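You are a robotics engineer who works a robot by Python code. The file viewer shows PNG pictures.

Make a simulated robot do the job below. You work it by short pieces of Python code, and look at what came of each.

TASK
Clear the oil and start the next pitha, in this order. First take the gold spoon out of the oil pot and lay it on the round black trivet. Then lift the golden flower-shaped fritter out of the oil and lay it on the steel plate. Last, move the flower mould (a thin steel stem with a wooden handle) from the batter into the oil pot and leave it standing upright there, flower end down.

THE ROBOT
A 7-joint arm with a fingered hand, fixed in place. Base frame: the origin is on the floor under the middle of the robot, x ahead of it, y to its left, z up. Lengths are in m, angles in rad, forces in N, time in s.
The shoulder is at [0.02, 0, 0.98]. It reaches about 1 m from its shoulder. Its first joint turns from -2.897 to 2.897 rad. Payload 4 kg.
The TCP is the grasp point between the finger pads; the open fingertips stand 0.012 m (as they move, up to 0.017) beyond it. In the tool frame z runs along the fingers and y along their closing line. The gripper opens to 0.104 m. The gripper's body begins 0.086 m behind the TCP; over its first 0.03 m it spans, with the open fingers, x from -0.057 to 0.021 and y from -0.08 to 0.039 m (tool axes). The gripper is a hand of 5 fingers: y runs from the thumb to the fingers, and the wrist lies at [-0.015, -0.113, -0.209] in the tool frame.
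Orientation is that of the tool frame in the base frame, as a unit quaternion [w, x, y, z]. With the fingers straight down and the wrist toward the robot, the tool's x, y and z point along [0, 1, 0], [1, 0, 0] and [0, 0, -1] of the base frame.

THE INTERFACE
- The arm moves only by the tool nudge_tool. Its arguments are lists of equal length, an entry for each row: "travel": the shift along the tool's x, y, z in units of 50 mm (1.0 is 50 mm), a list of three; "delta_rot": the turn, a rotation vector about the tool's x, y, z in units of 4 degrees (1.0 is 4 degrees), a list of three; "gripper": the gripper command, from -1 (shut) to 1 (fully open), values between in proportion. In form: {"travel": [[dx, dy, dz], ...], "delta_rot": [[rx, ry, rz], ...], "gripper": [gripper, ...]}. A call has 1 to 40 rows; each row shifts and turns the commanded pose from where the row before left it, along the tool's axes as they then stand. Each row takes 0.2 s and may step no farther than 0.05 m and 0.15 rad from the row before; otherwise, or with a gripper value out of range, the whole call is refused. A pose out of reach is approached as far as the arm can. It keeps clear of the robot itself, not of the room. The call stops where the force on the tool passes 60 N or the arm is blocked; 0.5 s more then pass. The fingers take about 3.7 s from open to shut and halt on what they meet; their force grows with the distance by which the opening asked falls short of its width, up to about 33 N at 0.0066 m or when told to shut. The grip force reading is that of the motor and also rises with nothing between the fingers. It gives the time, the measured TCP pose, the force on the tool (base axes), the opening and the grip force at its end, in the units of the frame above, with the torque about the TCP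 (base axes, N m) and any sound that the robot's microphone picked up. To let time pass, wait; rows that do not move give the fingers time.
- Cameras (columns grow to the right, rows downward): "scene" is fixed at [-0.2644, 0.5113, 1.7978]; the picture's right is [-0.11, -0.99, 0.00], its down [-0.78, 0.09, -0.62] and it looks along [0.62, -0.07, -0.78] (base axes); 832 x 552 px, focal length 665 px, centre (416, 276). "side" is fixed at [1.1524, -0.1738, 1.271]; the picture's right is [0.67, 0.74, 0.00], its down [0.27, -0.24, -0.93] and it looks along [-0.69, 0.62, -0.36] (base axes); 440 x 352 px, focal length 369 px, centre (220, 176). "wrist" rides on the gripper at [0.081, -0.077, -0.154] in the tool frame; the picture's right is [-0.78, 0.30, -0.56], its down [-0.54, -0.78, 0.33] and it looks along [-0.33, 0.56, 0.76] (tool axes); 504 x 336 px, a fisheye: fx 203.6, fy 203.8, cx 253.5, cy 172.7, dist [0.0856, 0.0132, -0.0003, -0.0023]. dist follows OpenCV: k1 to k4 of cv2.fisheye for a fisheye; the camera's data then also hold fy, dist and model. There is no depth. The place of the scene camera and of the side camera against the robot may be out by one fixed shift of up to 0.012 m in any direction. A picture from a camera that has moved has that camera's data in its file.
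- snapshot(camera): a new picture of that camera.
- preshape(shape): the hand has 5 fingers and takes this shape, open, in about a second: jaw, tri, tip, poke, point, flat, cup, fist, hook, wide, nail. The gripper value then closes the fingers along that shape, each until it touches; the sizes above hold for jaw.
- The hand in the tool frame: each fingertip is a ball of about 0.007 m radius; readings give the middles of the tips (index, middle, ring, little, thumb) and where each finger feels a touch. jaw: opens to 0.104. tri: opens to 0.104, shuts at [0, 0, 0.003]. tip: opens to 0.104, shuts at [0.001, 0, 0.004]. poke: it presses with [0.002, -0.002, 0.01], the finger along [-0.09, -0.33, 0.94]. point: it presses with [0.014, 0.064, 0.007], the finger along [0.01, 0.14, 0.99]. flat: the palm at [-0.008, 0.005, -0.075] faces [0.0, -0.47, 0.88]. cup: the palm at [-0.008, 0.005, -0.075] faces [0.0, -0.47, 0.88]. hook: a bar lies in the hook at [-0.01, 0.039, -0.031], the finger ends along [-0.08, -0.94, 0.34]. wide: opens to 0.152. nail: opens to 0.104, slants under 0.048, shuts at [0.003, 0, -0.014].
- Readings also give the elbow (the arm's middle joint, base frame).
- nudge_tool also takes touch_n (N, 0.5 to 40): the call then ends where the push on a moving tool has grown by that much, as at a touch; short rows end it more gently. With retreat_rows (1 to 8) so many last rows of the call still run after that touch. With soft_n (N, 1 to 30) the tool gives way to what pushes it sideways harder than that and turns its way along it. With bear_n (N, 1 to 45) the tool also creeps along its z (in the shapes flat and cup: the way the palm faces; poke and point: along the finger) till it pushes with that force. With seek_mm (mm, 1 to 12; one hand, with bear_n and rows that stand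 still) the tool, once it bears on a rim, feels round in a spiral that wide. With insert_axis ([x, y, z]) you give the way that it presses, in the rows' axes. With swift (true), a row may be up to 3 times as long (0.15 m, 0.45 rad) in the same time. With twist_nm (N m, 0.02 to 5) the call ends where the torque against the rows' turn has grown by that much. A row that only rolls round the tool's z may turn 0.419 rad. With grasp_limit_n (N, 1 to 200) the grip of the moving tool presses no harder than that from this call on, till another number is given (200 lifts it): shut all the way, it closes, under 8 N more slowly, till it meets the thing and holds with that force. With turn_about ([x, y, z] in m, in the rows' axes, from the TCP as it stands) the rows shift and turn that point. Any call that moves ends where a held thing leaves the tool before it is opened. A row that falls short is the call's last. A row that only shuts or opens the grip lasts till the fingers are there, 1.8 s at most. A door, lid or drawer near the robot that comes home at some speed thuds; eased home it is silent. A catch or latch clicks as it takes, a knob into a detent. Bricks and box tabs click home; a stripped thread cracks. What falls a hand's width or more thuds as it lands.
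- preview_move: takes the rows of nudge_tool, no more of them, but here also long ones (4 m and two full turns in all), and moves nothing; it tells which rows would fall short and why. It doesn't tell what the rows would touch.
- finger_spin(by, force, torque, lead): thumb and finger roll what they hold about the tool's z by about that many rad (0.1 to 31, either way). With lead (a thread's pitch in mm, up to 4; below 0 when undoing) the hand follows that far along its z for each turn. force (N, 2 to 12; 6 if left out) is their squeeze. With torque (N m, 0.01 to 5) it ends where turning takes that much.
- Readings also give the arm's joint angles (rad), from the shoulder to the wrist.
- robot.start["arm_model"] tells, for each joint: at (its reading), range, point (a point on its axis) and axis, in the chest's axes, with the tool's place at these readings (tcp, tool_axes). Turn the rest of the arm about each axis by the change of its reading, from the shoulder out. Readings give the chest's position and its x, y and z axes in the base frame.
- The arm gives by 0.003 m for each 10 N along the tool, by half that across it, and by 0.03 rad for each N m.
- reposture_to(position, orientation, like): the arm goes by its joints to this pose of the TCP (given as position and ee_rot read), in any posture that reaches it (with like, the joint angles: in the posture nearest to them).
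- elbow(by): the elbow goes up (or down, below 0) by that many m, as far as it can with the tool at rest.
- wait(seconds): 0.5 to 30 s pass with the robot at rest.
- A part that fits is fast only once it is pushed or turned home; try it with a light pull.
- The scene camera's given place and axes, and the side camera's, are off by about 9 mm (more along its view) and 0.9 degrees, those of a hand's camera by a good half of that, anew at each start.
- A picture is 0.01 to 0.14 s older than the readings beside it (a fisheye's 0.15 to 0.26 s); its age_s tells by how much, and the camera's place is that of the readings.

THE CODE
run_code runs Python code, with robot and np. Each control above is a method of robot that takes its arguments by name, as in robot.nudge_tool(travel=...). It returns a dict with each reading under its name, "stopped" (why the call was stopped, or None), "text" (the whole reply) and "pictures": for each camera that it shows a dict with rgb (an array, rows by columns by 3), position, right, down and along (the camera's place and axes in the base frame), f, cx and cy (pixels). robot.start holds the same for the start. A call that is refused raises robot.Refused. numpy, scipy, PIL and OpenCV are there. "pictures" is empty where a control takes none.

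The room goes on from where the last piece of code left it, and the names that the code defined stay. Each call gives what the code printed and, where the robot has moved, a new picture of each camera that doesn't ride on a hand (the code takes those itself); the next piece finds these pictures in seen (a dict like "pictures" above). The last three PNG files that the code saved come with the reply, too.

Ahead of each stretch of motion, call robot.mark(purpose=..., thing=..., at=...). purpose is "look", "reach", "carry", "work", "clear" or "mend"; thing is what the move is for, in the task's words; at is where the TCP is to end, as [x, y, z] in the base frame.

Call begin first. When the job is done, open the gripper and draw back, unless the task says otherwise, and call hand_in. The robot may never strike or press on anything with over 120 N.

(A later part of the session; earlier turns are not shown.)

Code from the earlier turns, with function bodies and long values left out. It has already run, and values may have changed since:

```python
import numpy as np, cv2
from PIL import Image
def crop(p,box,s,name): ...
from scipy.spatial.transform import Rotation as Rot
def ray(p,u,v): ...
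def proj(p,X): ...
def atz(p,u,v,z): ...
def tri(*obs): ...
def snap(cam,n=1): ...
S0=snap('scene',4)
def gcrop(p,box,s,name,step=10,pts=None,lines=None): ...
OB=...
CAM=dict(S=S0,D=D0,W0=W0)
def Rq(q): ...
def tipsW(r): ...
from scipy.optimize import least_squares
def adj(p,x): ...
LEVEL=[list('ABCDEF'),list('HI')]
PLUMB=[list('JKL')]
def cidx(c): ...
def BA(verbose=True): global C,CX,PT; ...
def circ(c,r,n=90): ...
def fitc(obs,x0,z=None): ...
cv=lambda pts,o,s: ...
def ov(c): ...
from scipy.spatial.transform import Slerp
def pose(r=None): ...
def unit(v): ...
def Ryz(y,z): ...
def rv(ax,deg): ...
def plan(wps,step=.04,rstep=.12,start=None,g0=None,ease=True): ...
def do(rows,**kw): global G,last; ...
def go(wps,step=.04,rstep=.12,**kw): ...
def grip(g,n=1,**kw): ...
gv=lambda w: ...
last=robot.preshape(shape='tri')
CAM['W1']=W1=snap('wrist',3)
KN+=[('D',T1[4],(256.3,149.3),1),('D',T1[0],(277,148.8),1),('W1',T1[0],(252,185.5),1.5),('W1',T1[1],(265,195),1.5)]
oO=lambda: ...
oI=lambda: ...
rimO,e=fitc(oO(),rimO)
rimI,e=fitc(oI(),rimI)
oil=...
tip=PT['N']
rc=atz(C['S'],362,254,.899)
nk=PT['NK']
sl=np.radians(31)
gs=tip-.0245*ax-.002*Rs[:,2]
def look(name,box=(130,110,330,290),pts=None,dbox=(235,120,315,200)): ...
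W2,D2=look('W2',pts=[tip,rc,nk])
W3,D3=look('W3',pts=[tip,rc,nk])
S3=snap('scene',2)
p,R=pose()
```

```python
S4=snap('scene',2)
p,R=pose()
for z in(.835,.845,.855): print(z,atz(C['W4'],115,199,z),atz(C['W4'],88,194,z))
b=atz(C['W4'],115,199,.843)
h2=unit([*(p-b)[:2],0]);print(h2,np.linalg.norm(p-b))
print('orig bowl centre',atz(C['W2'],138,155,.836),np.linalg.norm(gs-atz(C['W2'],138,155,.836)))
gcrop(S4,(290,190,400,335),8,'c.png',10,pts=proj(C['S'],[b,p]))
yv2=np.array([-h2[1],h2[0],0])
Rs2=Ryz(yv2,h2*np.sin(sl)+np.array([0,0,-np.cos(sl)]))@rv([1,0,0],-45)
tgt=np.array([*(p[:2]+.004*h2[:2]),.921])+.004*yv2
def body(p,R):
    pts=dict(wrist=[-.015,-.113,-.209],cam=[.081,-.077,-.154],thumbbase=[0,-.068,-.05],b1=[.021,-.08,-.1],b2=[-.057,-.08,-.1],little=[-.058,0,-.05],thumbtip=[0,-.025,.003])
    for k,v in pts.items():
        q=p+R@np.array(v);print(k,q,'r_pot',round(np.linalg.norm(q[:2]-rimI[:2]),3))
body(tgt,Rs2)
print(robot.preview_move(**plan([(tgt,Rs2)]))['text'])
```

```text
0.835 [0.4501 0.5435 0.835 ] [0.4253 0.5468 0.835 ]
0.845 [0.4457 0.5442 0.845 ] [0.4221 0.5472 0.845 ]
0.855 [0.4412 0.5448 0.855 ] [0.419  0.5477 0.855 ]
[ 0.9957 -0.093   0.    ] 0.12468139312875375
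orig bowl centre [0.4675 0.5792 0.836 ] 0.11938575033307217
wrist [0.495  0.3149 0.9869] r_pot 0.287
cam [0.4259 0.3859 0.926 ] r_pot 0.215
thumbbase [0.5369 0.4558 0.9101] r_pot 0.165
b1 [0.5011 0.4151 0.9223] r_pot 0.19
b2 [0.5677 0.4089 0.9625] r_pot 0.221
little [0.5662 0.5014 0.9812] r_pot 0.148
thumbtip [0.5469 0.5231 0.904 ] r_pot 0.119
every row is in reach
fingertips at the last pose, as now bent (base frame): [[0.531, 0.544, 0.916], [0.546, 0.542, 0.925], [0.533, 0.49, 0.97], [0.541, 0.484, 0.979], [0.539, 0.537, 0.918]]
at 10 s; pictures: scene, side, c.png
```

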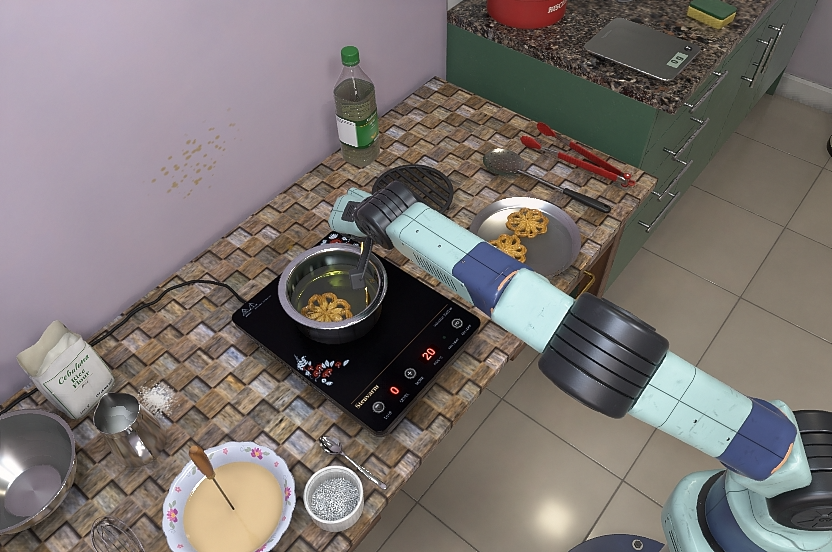

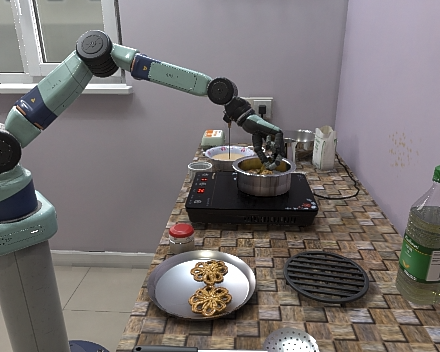

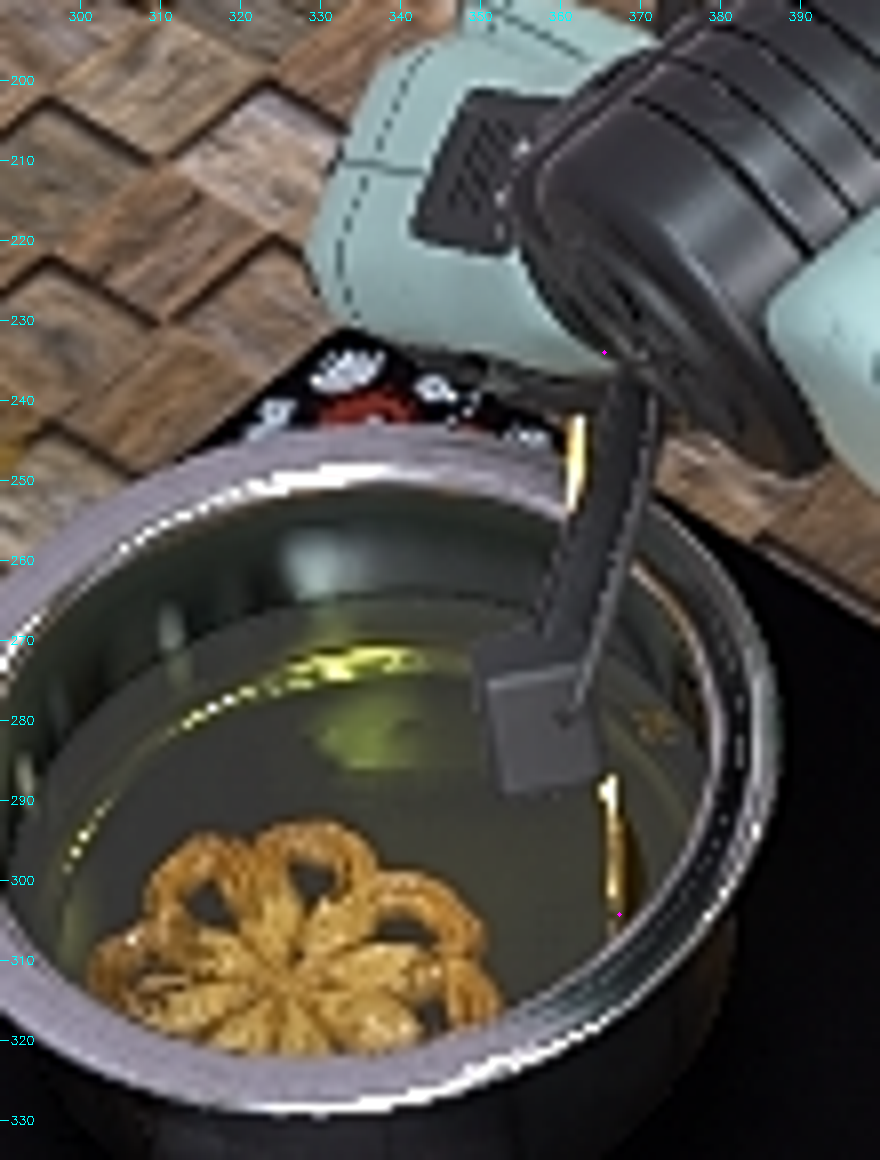

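```python
h3=unit([.96,-.28,0]);yv3=np.array([-h3[1],h3[0],0])
Rs3=Ryz(yv3,h3*np.sin(sl)+np.array([0,0,-np.cos(sl)]))@rv([1,0,0],-45)
tgt=np.array([.5365,.538,.921])
robot.mark(purpose='mend',thing='gold spoon',at=tgt.tolist())
rows=plan([(tgt,Rs3,-1)],rstep=.09)
for w in (.008,.016,.024,.032,.032):
    rows['travel'].append([0,0,0]);rows['delta_rot'].append([0,0,0]);rows['gripper'].append(gv(w))
do(rows)
W5,D5=look('W5',box=(40,60,340,300))
S5=snap('scene',2);gcrop(S5,(290,190,420,335),8,'c.png',10,pts=proj(C['S'],tipsW(last)))
```

```text
time: 14.9
position: [0.5358, 0.5367, 0.9211]
ee_rot: [0.299, 0.027, 0.895, 0.329]
ft_force: [0.4, 0.4, 0.0]
mean force: [-0.02, 0.03, -0.17]
torque: [0.01, -0.02, 0.01]
finger_gap: 0.0328
gripper_force: 0.0
shape: tri
fingertips: [[0.0085, 0.0235, 0.0036], [-0.0086, 0.0232, 0.0038], [-0.0258, -0.0073, -0.0557], [-0.0367, -0.0076, -0.0619], [0.0006, -0.0239, 0.0028]]
joint angles: [1.876, -1.038, 2.18, 1.569, 2.615, 1.166, -2.628]
elbow: [0.1188, 0.3125, 1.1723]
joints allow a turn about the tool's z of: [0.349, -1.396]
chest position: [0.0, 0.0003, 0.9795]
chest axes: [[1.0, 0.0, 0.0], [0.0, 1.0, 0.0], [0.0, 0.0, 1.0]]
at 15 s; pictures: scene, side, a.png, b.png, c.png
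```

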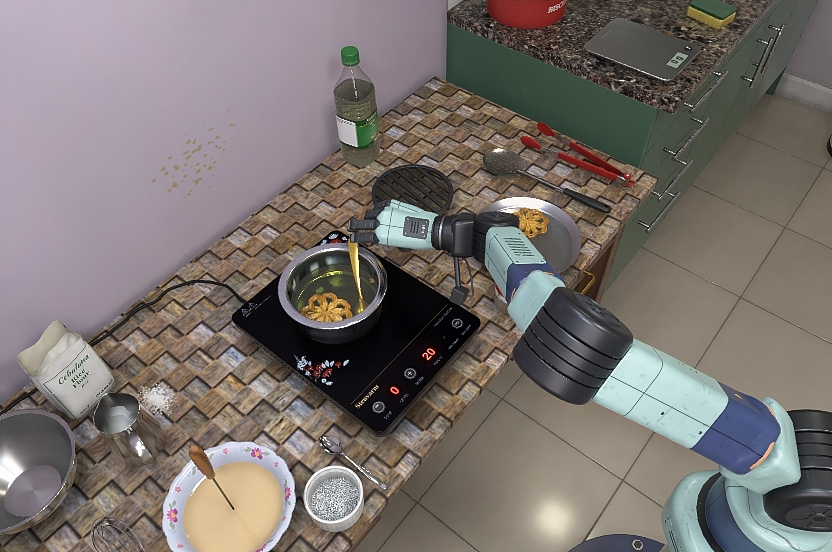

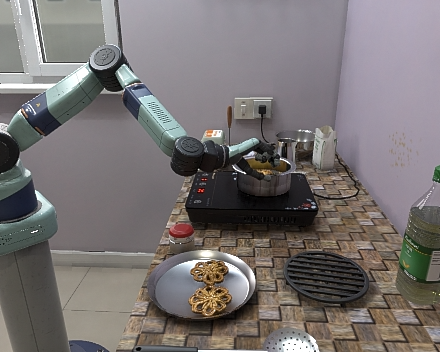

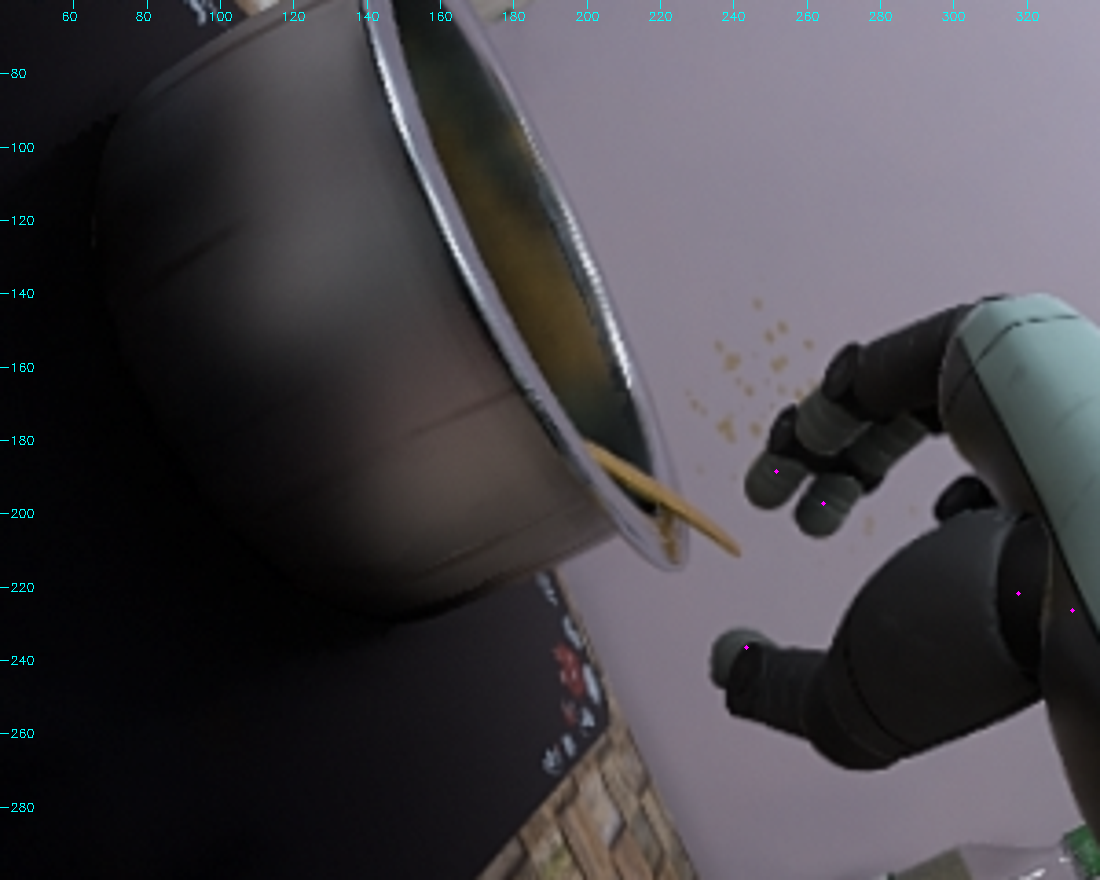

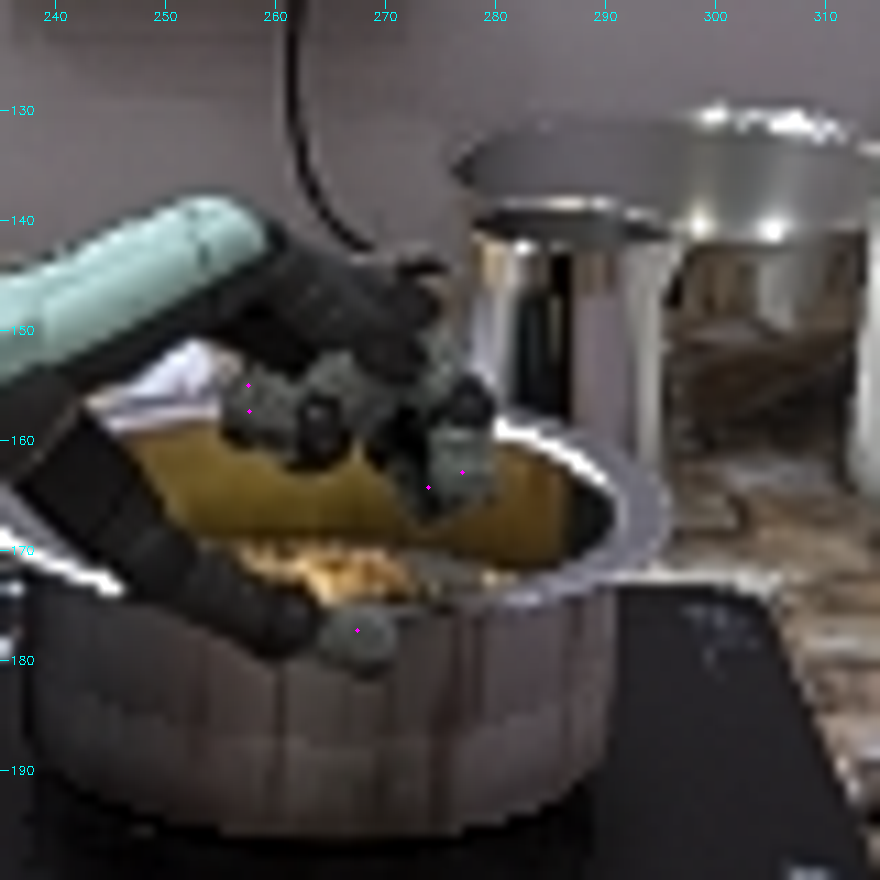

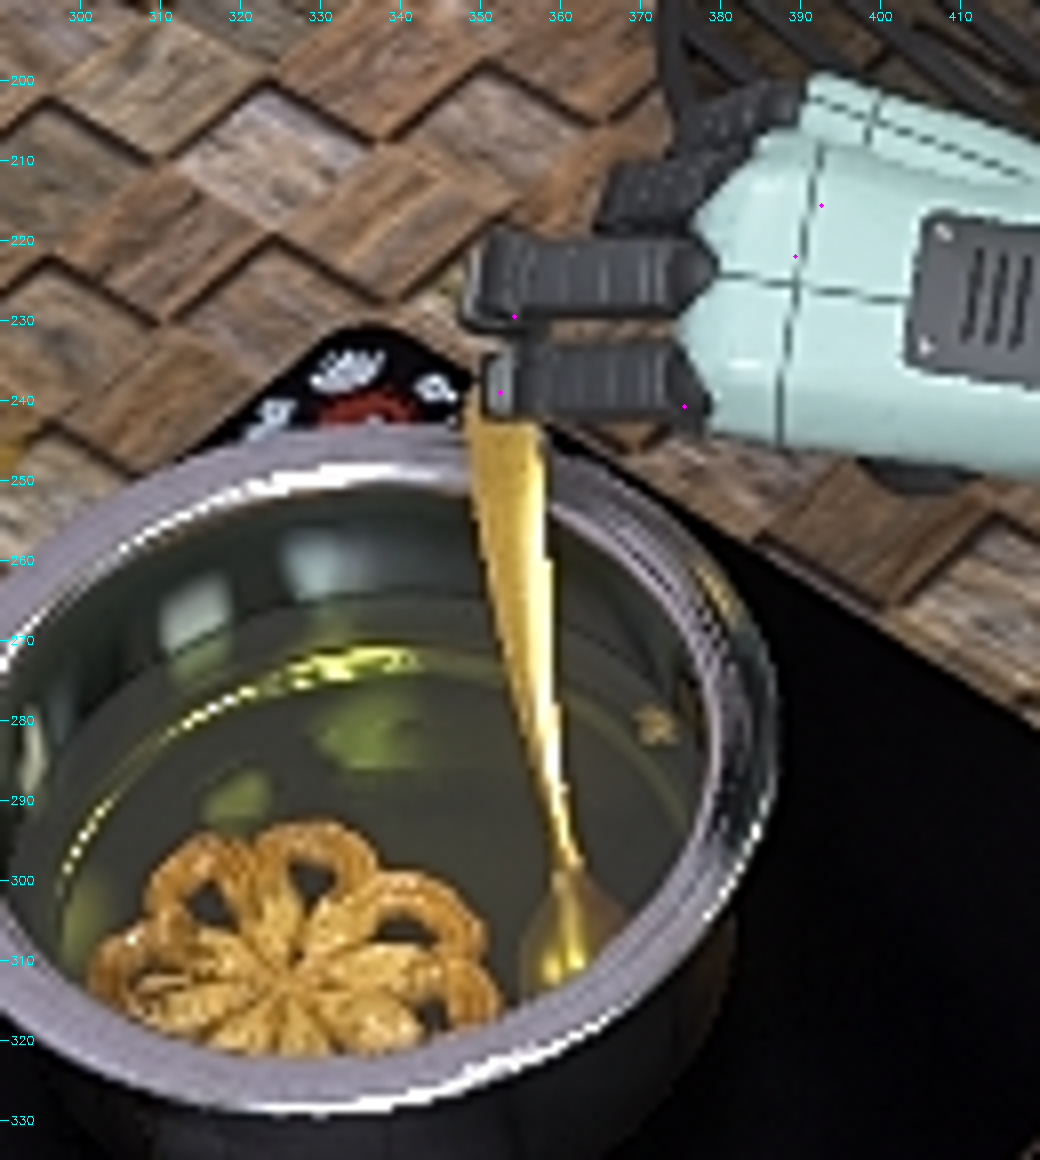

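```python
def plane(cam,a,b):
    o,d1=ray(cam,*a);_,d2=ray(cam,*b);return o,unit(np.cross(d1,d2))
def hit(cam,uv,pl):
    o,d=ray(cam,*uv);return o+d*np.dot(pl[0]-o,pl[1])/np.dot(d,pl[1])
pl=plane(C['S'],(353.2,245),(358.5,285))
for uv in[(241.8,211.2),(235,204.5),(225,197.5),(215,191),(203,183.5)]:
    q=hit(C['W5'],uv,pl);print(uv,q,np.linalg.norm(q[:2]-rimI[:2]).round(4),proj(C['S'],q),proj(C['D'],q))
print(atz(C['S'],360.7,298.5,.857),atz(C['S'],362,313,.837))
gcrop(W5,(170,150,280,250),10,'a.png',10,lines=[proj(C['W5'],circ(x[:3],x[3],300)) for x in (rimO,rimI)])
gcrop(W5,(40,0,280,250),4,'b.png',10,lines=[proj(C['W5'],circ(x[:3],x[3],300)) for x in (rimO,rimI)])
gcrop(D5,(250,155,300,190),20,'c.png',5)
```

```text
(241.8, 211.2) [0.5531 0.561  0.9095] 0.1045 [351.9656 235.6841] [281.1983 173.1163]
(235, 204.5) [0.5392 0.5602 0.9067] 0.092 [352.8628 242.4551] [277.0171 172.808 ]
(225, 197.5) [0.5243 0.5594 0.9014] 0.0792 [353.9382 250.571 ] [272.6183 173.2259]
(215, 191) [0.5114 0.5587 0.8963] 0.0688 [354.907  257.8833] [268.8641 173.7547]
(203, 183.5) [0.4976 0.5579 0.8905] 0.0587 [355.9708 265.9119] [264.9167 174.4271]
[0.4501 0.5547 0.857 ] [0.433  0.5549 0.837 ]
at 15 s; pictures: a.png, b.png, c.png
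```

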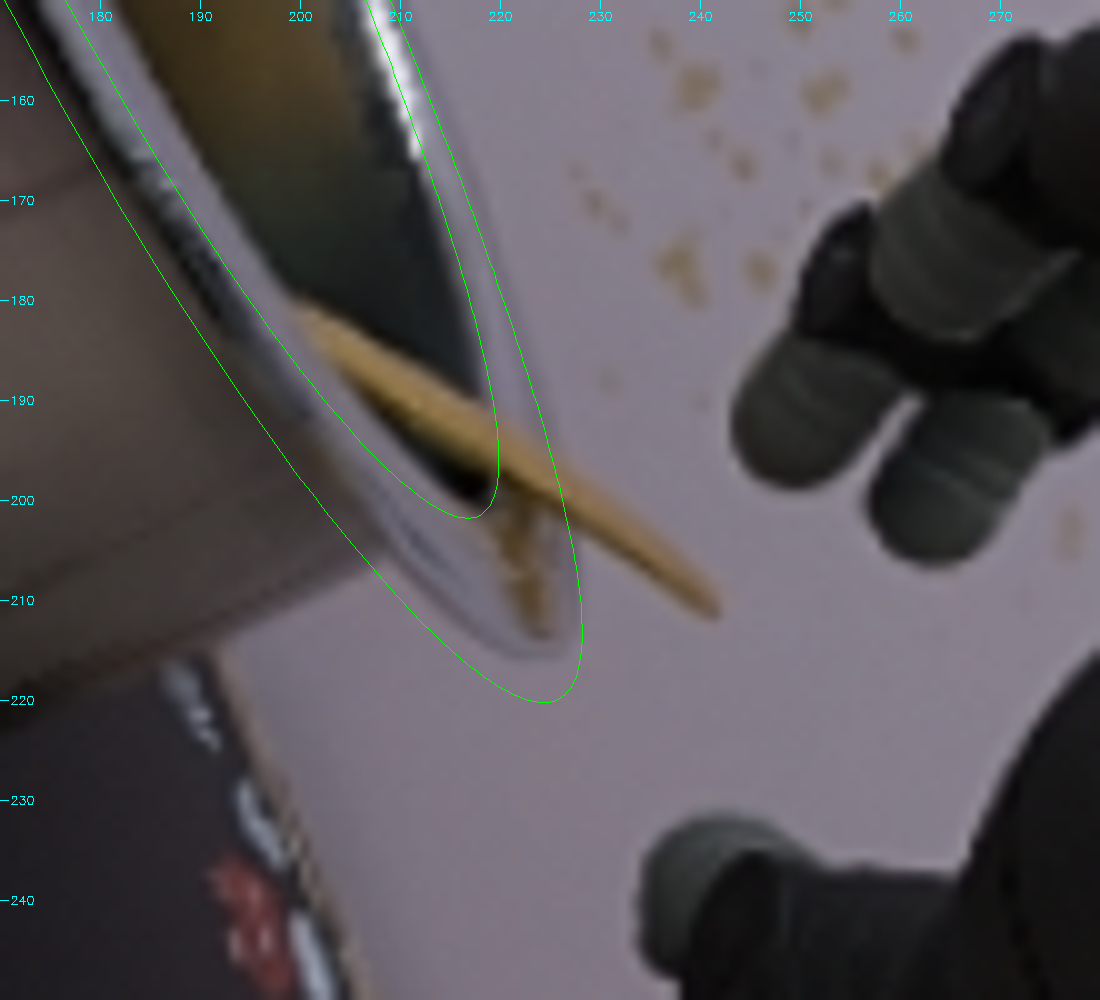

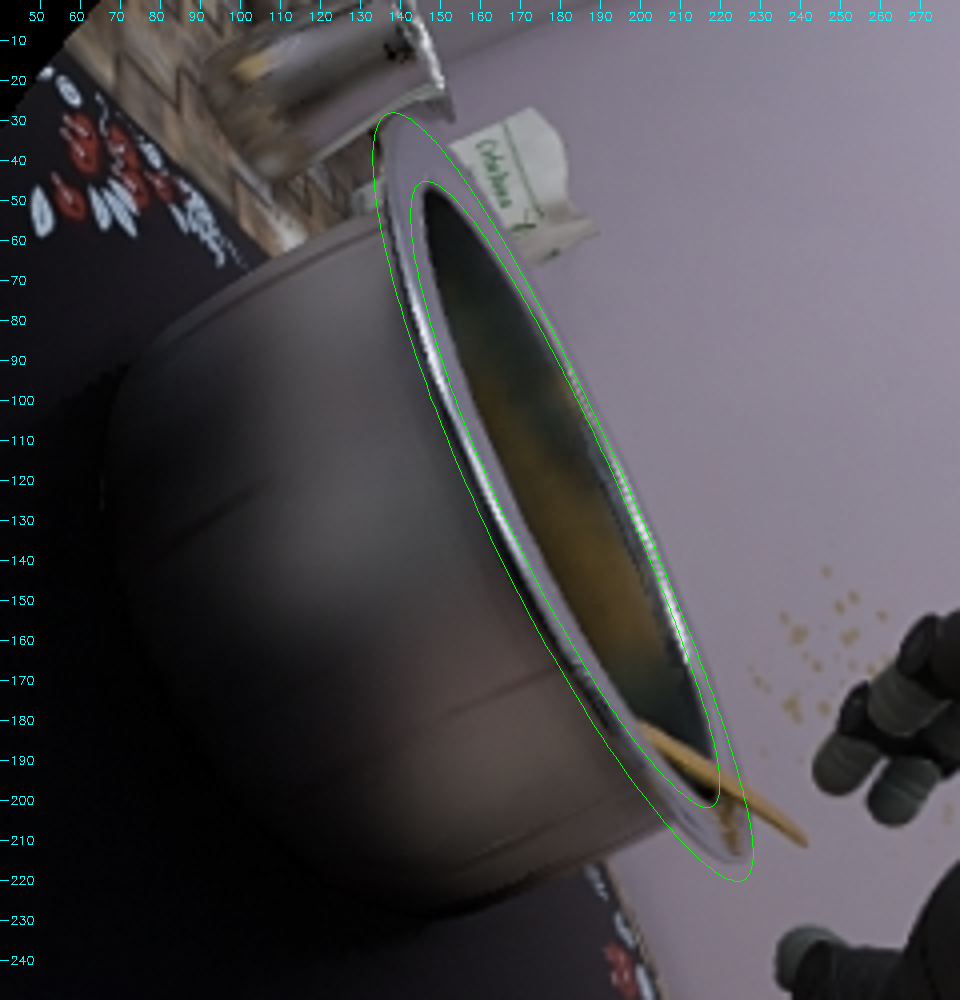

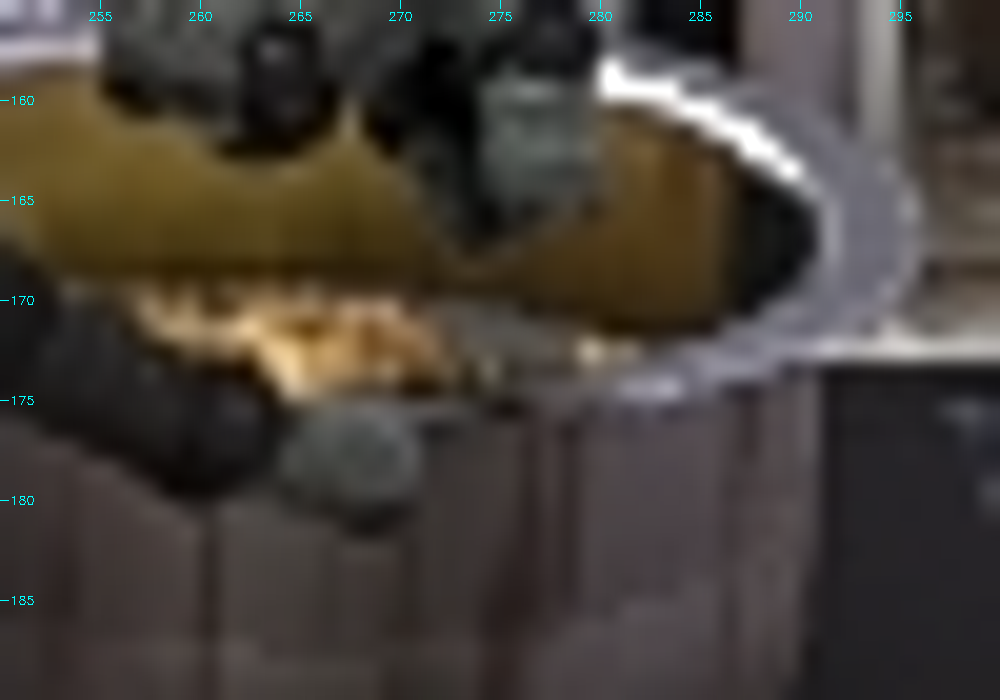

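```python
r5=last;T5=tipsW(r5)
gcrop(W5,(210,130,300,260),8,'a.png',10,pts=proj(C['W5'],T5))
im=[]
for nm,p_,box,s in(('x',W1,(260,20,345,125),6),('x',W3,(280,5,365,110),6),('x',S0,(145,100,240,205),6)):
    gcrop(p_,box,s,'t.png',10);im.append(np.array(Image.open('t.png')))
import os;os.remove('t.png')
Image.fromarray(np.hstack(im)).save('b.png')
gcrop(W3,(0,0,260,270),4,'c.png',20,lines=[proj(C['W3'],circ(x[:3],x[3],300)) for x in (rimO,rimI,oil)])
```

```text
at 15 s; pictures: a.png, b.png, c.png
```

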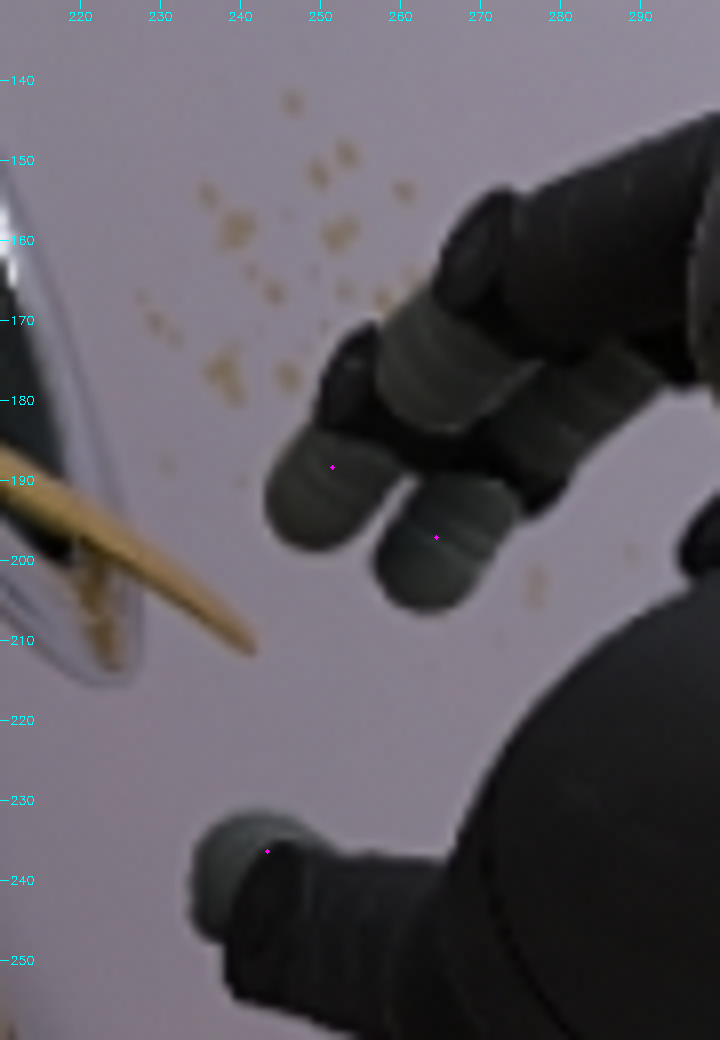

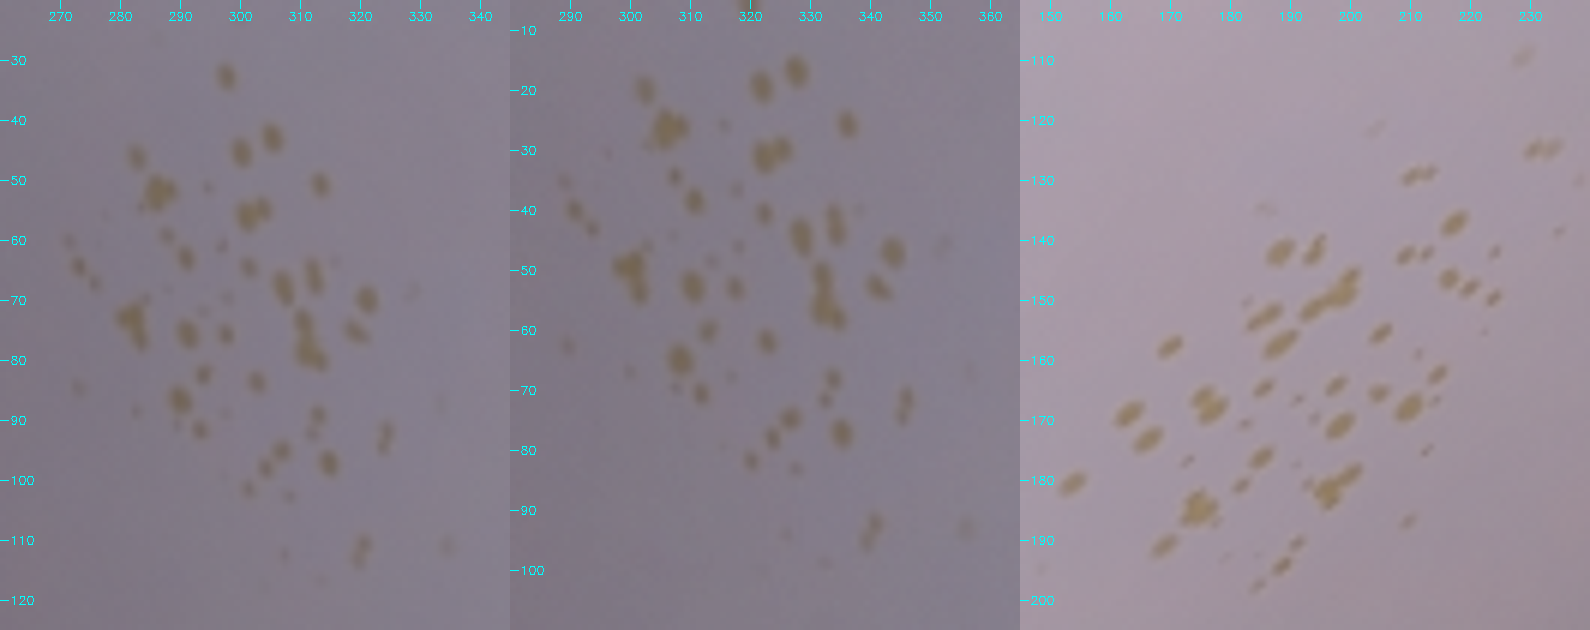

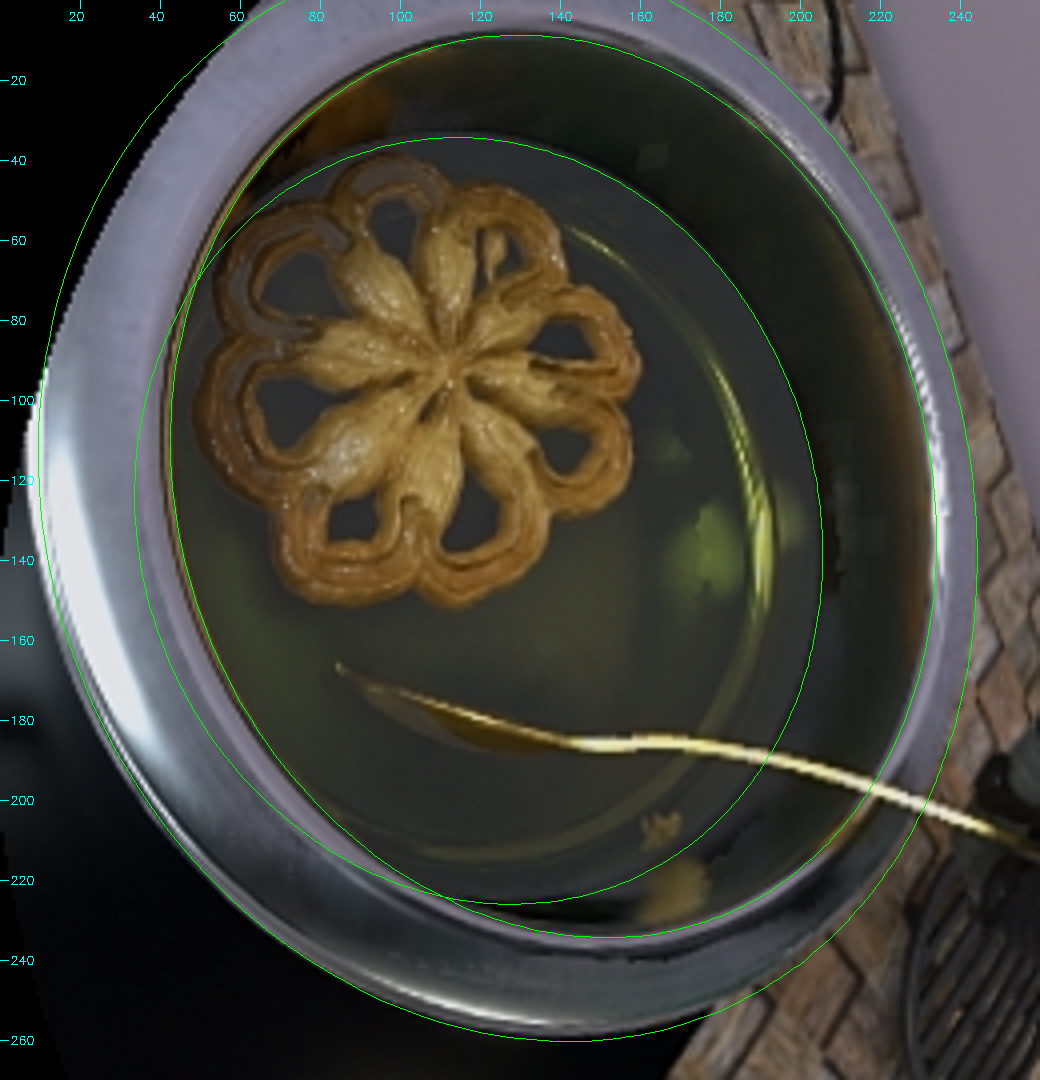

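```python
OB['w1']=dict(W1=(297.7,32.7),S=(153.7,180.6),W5=(246.5,143))
OB['w2']=dict(W1=(282.9,46.2),W3=(302.5,20),S=(169,191),W5=(236,154.2))
OB['w3']=dict(W1=(313.4,50.8),W3=(336.2,25.7),S=(170,157.7),W5=(260.5,153.8))
OB['w4']=dict(W1=(291.4,75.6),W3=(310.5,52.8),S=(198.2,171),W5=(246,177))
OB['w5']=dict(W1=(273.1,64.2),W3=(290.8,40),S=(188.7,194.3),W5=(229.3,170))
OB['F']['W5']=(50.2,53)
OB['cr']=dict(S=(371.8,280.7),W1=(160.2,222),W3=(165,207))
OB['FR2']=dict(S=(325.7,311.3),W3=(112.7,91.5))
KN=[k for k in KN if k[0][0]!='W']+[('W5',T5[0],(249.6,192.2),1.),('W5',T5[1],(263.3,200),1.),('W5',T5[4],(242,239.3),1.),('D',T5[4],(268.3,178.3),.7),('D',T5[1],(277,163.3),.7)]
CIR={'O':dict(x=rimO,obs=[('S',cv([(107,530),(770,500),(450,260),(420,778),(200,710),(660,700),(220,335)],(260,200),6)),
 ('D',cv([(85,308),(855,315),(470,183),(500,443)],(225,140),12)),
 ('W1',cv([(65,550),(480,72),(905,560),(530,1053)],(40,50),5)),
 ('W3',cv([(25,450),(975,560),(570,1038)],(0,0),4)),('W5',np.array([(222,215.8),(227.7,208)]))]),
 'I':dict(x=rimI,obs=[('S',cv([(158,540),(712,505),(450,303),(420,733)],(260,200),6)),
 ('D',cv([(157,305),(792,315),(470,208),(480,417)],(225,140),12)),
 ('W1',cv([(173,560),(510,152),(856,560),(540,965)],(40,50),5)),('W3',cv([(170,440),(525,36),(928,540),(610,933)],(0,0),4)),('W5',np.array([(217,200.2),(218.8,195),(147.5,47)]))])}
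def cres(cam,x,pts):
    L=proj(cam,circ(x[:3],x[3],720));r=[]
    for q in pts:
        M=(L[1:]+L[:-1])/2;i=np.linalg.norm(M-q,axis=1).argmin();t=unit(L[i+1]-L[i]);e=q-L[i];r.append(t[0]*e[1]-t[1]*e[0])
    return np.array(r)
def BA(verbose=True):
    global CX,PT,C
    names=list(OB);cn=list(CIR);nc=4*len(cn)
    X0=np.array([tri(*[(C[c],*uv) for c,uv in OB[n].items()])[0] for n in names])
    def res(x):
        cx=x[:18].reshape(3,6);X=dict(zip(names,x[18+nc:].reshape(-1,3)))
        C={c:adj(CAM[c],cx[cidx(c)]) for c in CAM}
        r=[]
        for n in names:
            for c,uv in OB[n].items(): r+=list((proj(C[c],X[n])-uv)/0.6)
        for c,Xk,uv,s in KN: r+=list((proj(C[c],Xk)-uv)/s)
        for i,n in enumerate(cn):
            for c,pts in CIR[n]['obs']: r+=list(cres(C[c],x[18+4*i:22+4*i],pts)/1.0)
        for L in LEVEL:
            z=np.array([X[n][2] for n in L]); r+=list((z-z.mean())/0.001)
        for L in PLUMB:
            z=np.array([X[n][:2] for n in L]); r+=list(((z-z.mean(0))/0.002).ravel())
        for i,(sp,sr) in enumerate([(.009,.011),(.009,.011),(.0035,.006)]):
            r+=list(cx[i,:3]/sp)+list(cx[i,3:]/sr)
        return np.array(r)
    s=least_squares(res,np.r_[CX.ravel(),np.ravel([CIR[n]['x'] for n in cn]),X0.ravel()],loss='soft_l1',f_scale=2,x_scale=0.01,max_nfev=12)
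    CX=s.x[:18].reshape(3,6);PT=dict(zip(names,s.x[18+nc:].reshape(-1,3)))
    C={c:adj(CAM[c],CX[cidx(c)]) for c in CAM}
    for i,n in enumerate(cn):
        CIR[n]['x']=s.x[18+4*i:22+4*i];print(n,CIR[n]['x'],[(c,cres(C[c],CIR[n]['x'],p).round(1).tolist()) for c,p in CIR[n]['obs']])
    if verbose:
        print(CX,s.cost)
        for i,n in enumerate(names): print(n,PT[n],{c:(proj(C[c],PT[n])-uv).round(1).tolist() for c,uv in OB[n].items()})
        for c,Xk,uv,_ in KN: print(c,(proj(C[c],Xk)-uv).round(1),end=' ')
BA()
rimO=CIR['O']['x'];rimI=CIR['I']['x']
pl=plane(C['S'],(353.2,245),(358.5,285));print()
for uv in[(241.8,211.2),(235,205.8),(225,198.3),(215,191.5),(203,183.5)]:
    q=hit(C['W5'],uv,pl);print(uv,q,np.linalg.norm(q[:2]-rimI[:2]).round(4),proj(C['S'],q),proj(C['D'],q))
gcrop(S5,(335,235,380,320),13,'a.png',5)
gcrop(W2,(140,150,280,240),9,'b.png',10)
```

```text
O [0.4548 0.6012 0.8997 0.0939] [('S', [-0.0, 0.8, -0.2, 0.4, -0.6, 1.4, 0.5]), ('D', [0.5, 0.1, -0.1, 0.5]), ('W1', [-0.4, 0.3, 0.2, 0.8]), ('W3', [-0.1, -0.2, -0.7]), ('W5', [-0.6, -0.0])]
I [0.4546 0.6019 0.897  0.0782] [('S', [0.5, 0.6, 0.2, -0.3]), ('D', [-0.2, 0.3, 0.1, -0.5]), ('W1', [-0.6, 0.4, -0.2, 1.3]), ('W3', [-0.3, 0.1, -1.4, -0.1]), ('W5', [-0.2, -0.2, 0.2])]
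[[ 0.0031  0.0023  0.0061  0.0061 -0.025   0.0047]
 [-0.0079  0.0026  0.0047 -0.001  -0.0108 -0.0015]
 [ 0.0024 -0.0054 -0.0016  0.0029 -0.0011  0.0055]] 25.334500152897792
A [0.2517 0.5401 0.8258] {'S': [0.1, 0.2], 'D': [0.3, 0.2], 'W0': [0.1, -0.0]}
B [0.2795 0.5121 0.8253] {'S': [0.0, -0.1], 'D': [0.0, -0.3], 'W0': [-0.0, 0.2]}
C [0.3086 0.4836 0.8256] {'S': [0.2, 0.1], 'D': [0.3, -0.0], 'W0': [-0.1, -0.0]}
D [0.3434 0.4482 0.8254] {'S': [-0.0, -0.3], 'D': [-0.1, -0.1], 'W0': [-0.2, 0.3]}
E [0.4004 0.392  0.8259] {'S': [0.1, -0.0], 'D': [0.3, 0.1], 'W0': [-0.2, 0.4]}
F [0.3417 0.59   0.8253] {'S': [-0.1, -0.1], 'D': [-0.2, -0.1], 'W0': [-0.3, 0.1], 'W1': [0.2, 0.1], 'W5': [-0.0, -0.1]}
G [0.4827 0.2766 0.8182] {'S': [-0.1, 0.1], 'D': [0.1, -0.0], 'W0': [0.3, 0.1]}
H [0.6058 0.2634 0.7683] {'S': [0.2, -0.1], 'D': [0.3, -0.3], 'W0': [0.0, 0.3]}
I [0.6789 0.2036 0.7689] {'S': [-0.3, 0.2], 'D': [-0.3, 0.2], 'W0': [0.2, -0.4]}
J [0.1211 0.7695 1.0088] {'S': [-0.2, -0.3], 'D': [-0.2, -0.1], 'W0': [-0.1, 0.5]}
K [0.1213 0.7699 0.9239] {'S': [0.2, 0.1], 'D': [0.2, -0.1], 'W0': [-0.1, -0.1]}
L [0.1211 0.7695 0.7952] {'S': [0.2, -0.0], 'D': [-0.1, 0.3], 'W0': [-0.4, -0.3]}
M [0.947  0.5417 1.0325] {'S': [-0.3, 0.1], 'W0': [0.9, 0.3]}
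N [0.5561 0.5216 0.9317] {'S': [0.6, 0.3], 'W0': [0.3, -0.5], 'W1': [-0.2, -0.2], 'D': [0.4, -0.3]}
FR [0.4225 0.6059 0.8554] {'S': [0.2, 0.0], 'W1': [0.0, -0.1]}
NK [0.4823 0.5673 0.8621] {'S': [0.3, -0.3], 'W1': [-0.1, -0.2]}
h1 [0.4474 0.6097 0.8617] {'S': [0.3, 0.1], 'W1': [0.1, -0.2]}
h2 [0.435  0.6294 0.8614] {'S': [-0.1, -0.1], 'W1': [-0.1, 0.1]}
h3 [0.423  0.5719 0.8591] {'S': [-0.2, 0.0], 'W1': [0.0, 0.1]}
w1 [0.6729 0.9128 0.9733] {'W1': [-0.3, 0.1], 'S': [-0.0, -0.2], 'W5': [0.1, -0.3]}
w2 [0.686  0.8994 0.9332] {'W1': [-0.5, -0.0], 'W3': [0.2, -0.0], 'S': [-0.0, -0.1], 'W5': [0.1, 0.0]}
w3 [0.7047 0.8808 0.9962] {'W1': [-0.4, -0.0], 'W3': [0.3, 0.1], 'S': [-0.1, -0.0], 'W5': [0.0, -0.0]}
w4 [0.7354 0.8505 0.9334] {'W1': [-0.4, 0.0], 'W3': [0.2, 0.1], 'S': [-0.0, -0.1], 'W5': [0.0, -0.1]}
w5 [0.7096 0.8756 0.8988] {'W1': [-0.3, 0.2], 'W3': [0.2, -0.0], 'S': [-0.1, 0.0], 'W5': [0.1, -0.0]}
cr [0.4903 0.5359 0.854 ] {'S': [-0.2, 0.3], 'W1': [-0.4, -0.6], 'W3': [0.4, 0.6]}
FR2 [0.4216 0.6176 0.8677] {'S': [0.1, 0.1], 'W3': [0.0, -0.0]}
D [-0.   0.2] D [-0.4 -0.1] D [-0.3 -0.1] D [ 0.2 -0.1] S [0.1 1.1] S [0.7 2.7] D [0.2 0.5] D [-0.5  0.8] W5 [ 0.8 -1. ] W5 [ 0.  -0.2] W5 [-0.1 -0.4] D [-1.  -0.3] D [-0.1  0.4] 
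(241.8, 211.2) [0.5531 0.5636 0.9114] 0.1057 [351.9092 235.2578] [281.8191 173.0496]
(235, 205.8) [0.5408 0.5629 0.9078] 0.0946 [352.7537 241.6318] [278.0778 173.1389]
(225, 198.3) [0.525  0.562  0.9027] 0.0809 [353.876  250.1016] [273.3472 173.4061]
(215, 191.5) [0.5114 0.5612 0.8977] 0.0699 [354.8757 257.6465] [269.3928 173.8596]
(203, 183.5) [0.4968 0.5604 0.8921] 0.0592 [355.9761 265.952 ] [265.2083 174.4165]
at 15 s; pictures: a.png, b.png
```

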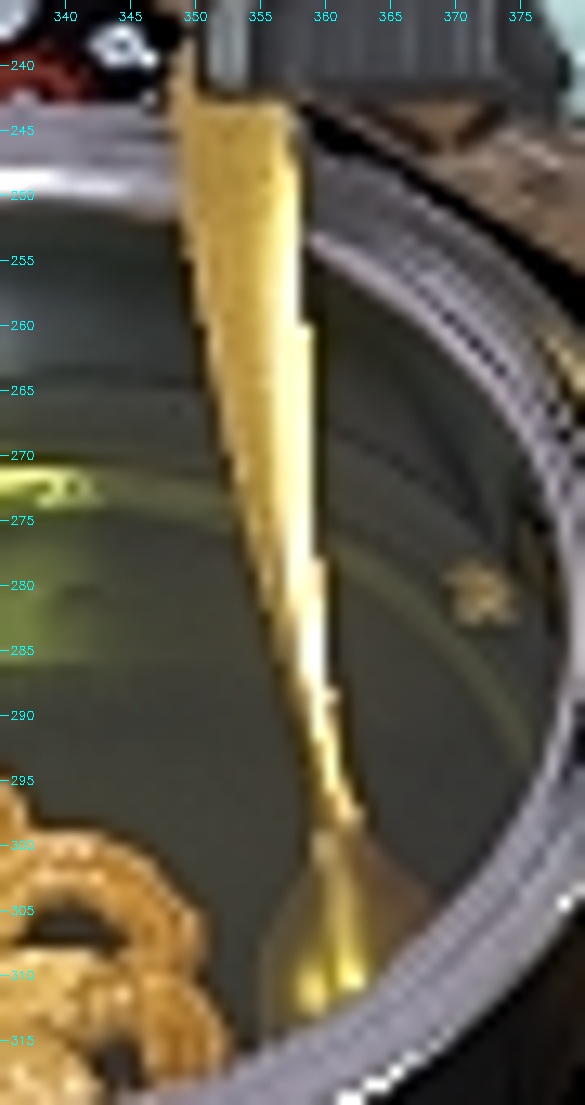

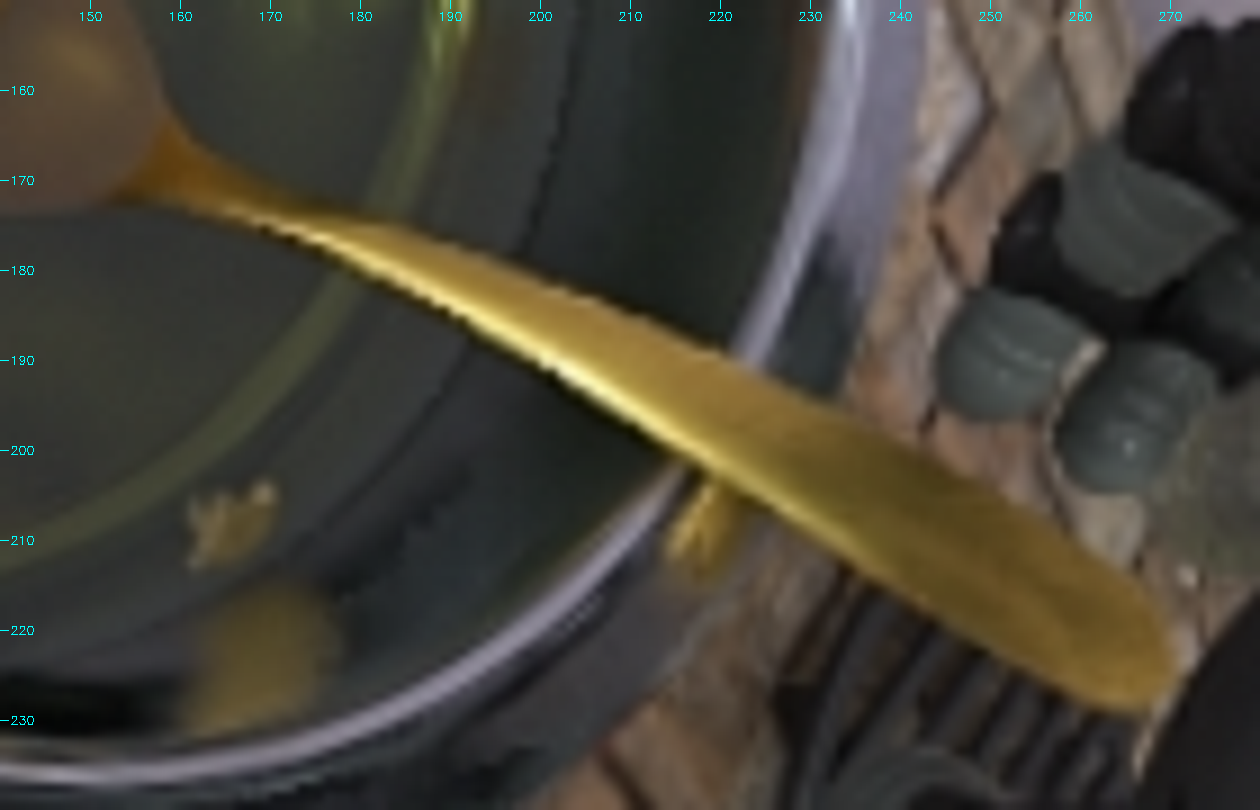

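```python
h4=unit([.0563,.0032,0]);y4=np.array([-h4[1],h4[0],0]);sl4=np.radians(26)
R4=Ryz(y4,h4*np.sin(sl4)+np.array([0,0,-np.cos(sl4)]))@rv([1,0,0],10)
hc=np.array([.488,.5599,.8881]);g4=hc-.003*R4[:,2]+.0015*R4[:,1]
print(R4,g4);body(g4,R4)
p,R=pose()
Rm=Slerp([0,1],Rot.from_matrix(np.array([R,R4])))([.2,.85]).as_matrix()
rows=plan([(p+[-.002,0,.022],Rm[0],gv(.03)),(g4-.05*R4[:,2]+[.01,-.005,0],Rm[1],gv(.021)),(g4-.022*R4[:,2],R4,gv(.02))],step=.02,rstep=.1)
pv=robot.preview_move(**rows)['text'];print(pv)
if pv.startswith('every'):
    robot.mark(purpose='mend',thing='gold spoon',at=g4.tolist())
    do(rows)
    SP=np.array([[.5531,.5636,.9114],[.525,.562,.9027],[.4968,.5604,.8921],hc])
    W6,D6=look('W6',box=(130,120,330,300),pts=SP)
```

```text
[[-0.8973  0.0201  0.4409]
 [-0.051   0.9875 -0.1489]
 [-0.4384 -0.1561 -0.8851]] [0.4867 0.5618 0.8905]
wrist [0.4058 0.4821 1.0997] r_pot 0.129
cam [0.3446 0.5046 1.0033] r_pot 0.147
thumbbase [0.4633 0.5021 0.9454] r_pot 0.1
b1 [0.4222 0.4966 0.9823] r_pot 0.11
b2 [0.4922 0.5006 1.0165] r_pot 0.108
little [0.5167 0.5722 0.9602] r_pot 0.069
thumbtip [0.4875 0.5367 0.8918] r_pot 0.073
every row is in reach
fingertips at the last pose, as now bent (base frame): [[0.471, 0.587, 0.899], [0.487, 0.588, 0.907], [0.475, 0.568, 0.971], [0.483, 0.568, 0.982], [0.478, 0.541, 0.911]]
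time: 17.5
position: [0.4777, 0.5646, 0.9097]
ee_rot: [0.229, -0.01, 0.97, -0.077]
ft_force: [-0.6, 0.2, 0.2]
torque: [0.0, -0.03, 0.0]
finger_gap: 0.0207
gripper_force: 0.0
shape: tri
fingertips: [[0.0087, 0.018, 0.0038], [-0.0094, 0.0167, 0.0037], [-0.0258, -0.0073, -0.0557], [-0.0372, -0.0092, -0.0618], [0.0, -0.018, 0.0022]]
joint angles: [1.651, -1.1, 1.881, 1.196, 1.401, 0.941, -1.487]
elbow: [0.048, 0.3364, 1.1519]
joints allow a turn about the tool's z of: [2.618, -1.222]
chest position: [0.0, 0.0003, 0.9795]
chest axes: [[1.0, 0.0, 0.0], [0.0, 1.0, 0.0], [0.0, 0.0, 1.0]]
at 17 s; pictures: scene, side, a.png, b.png
```

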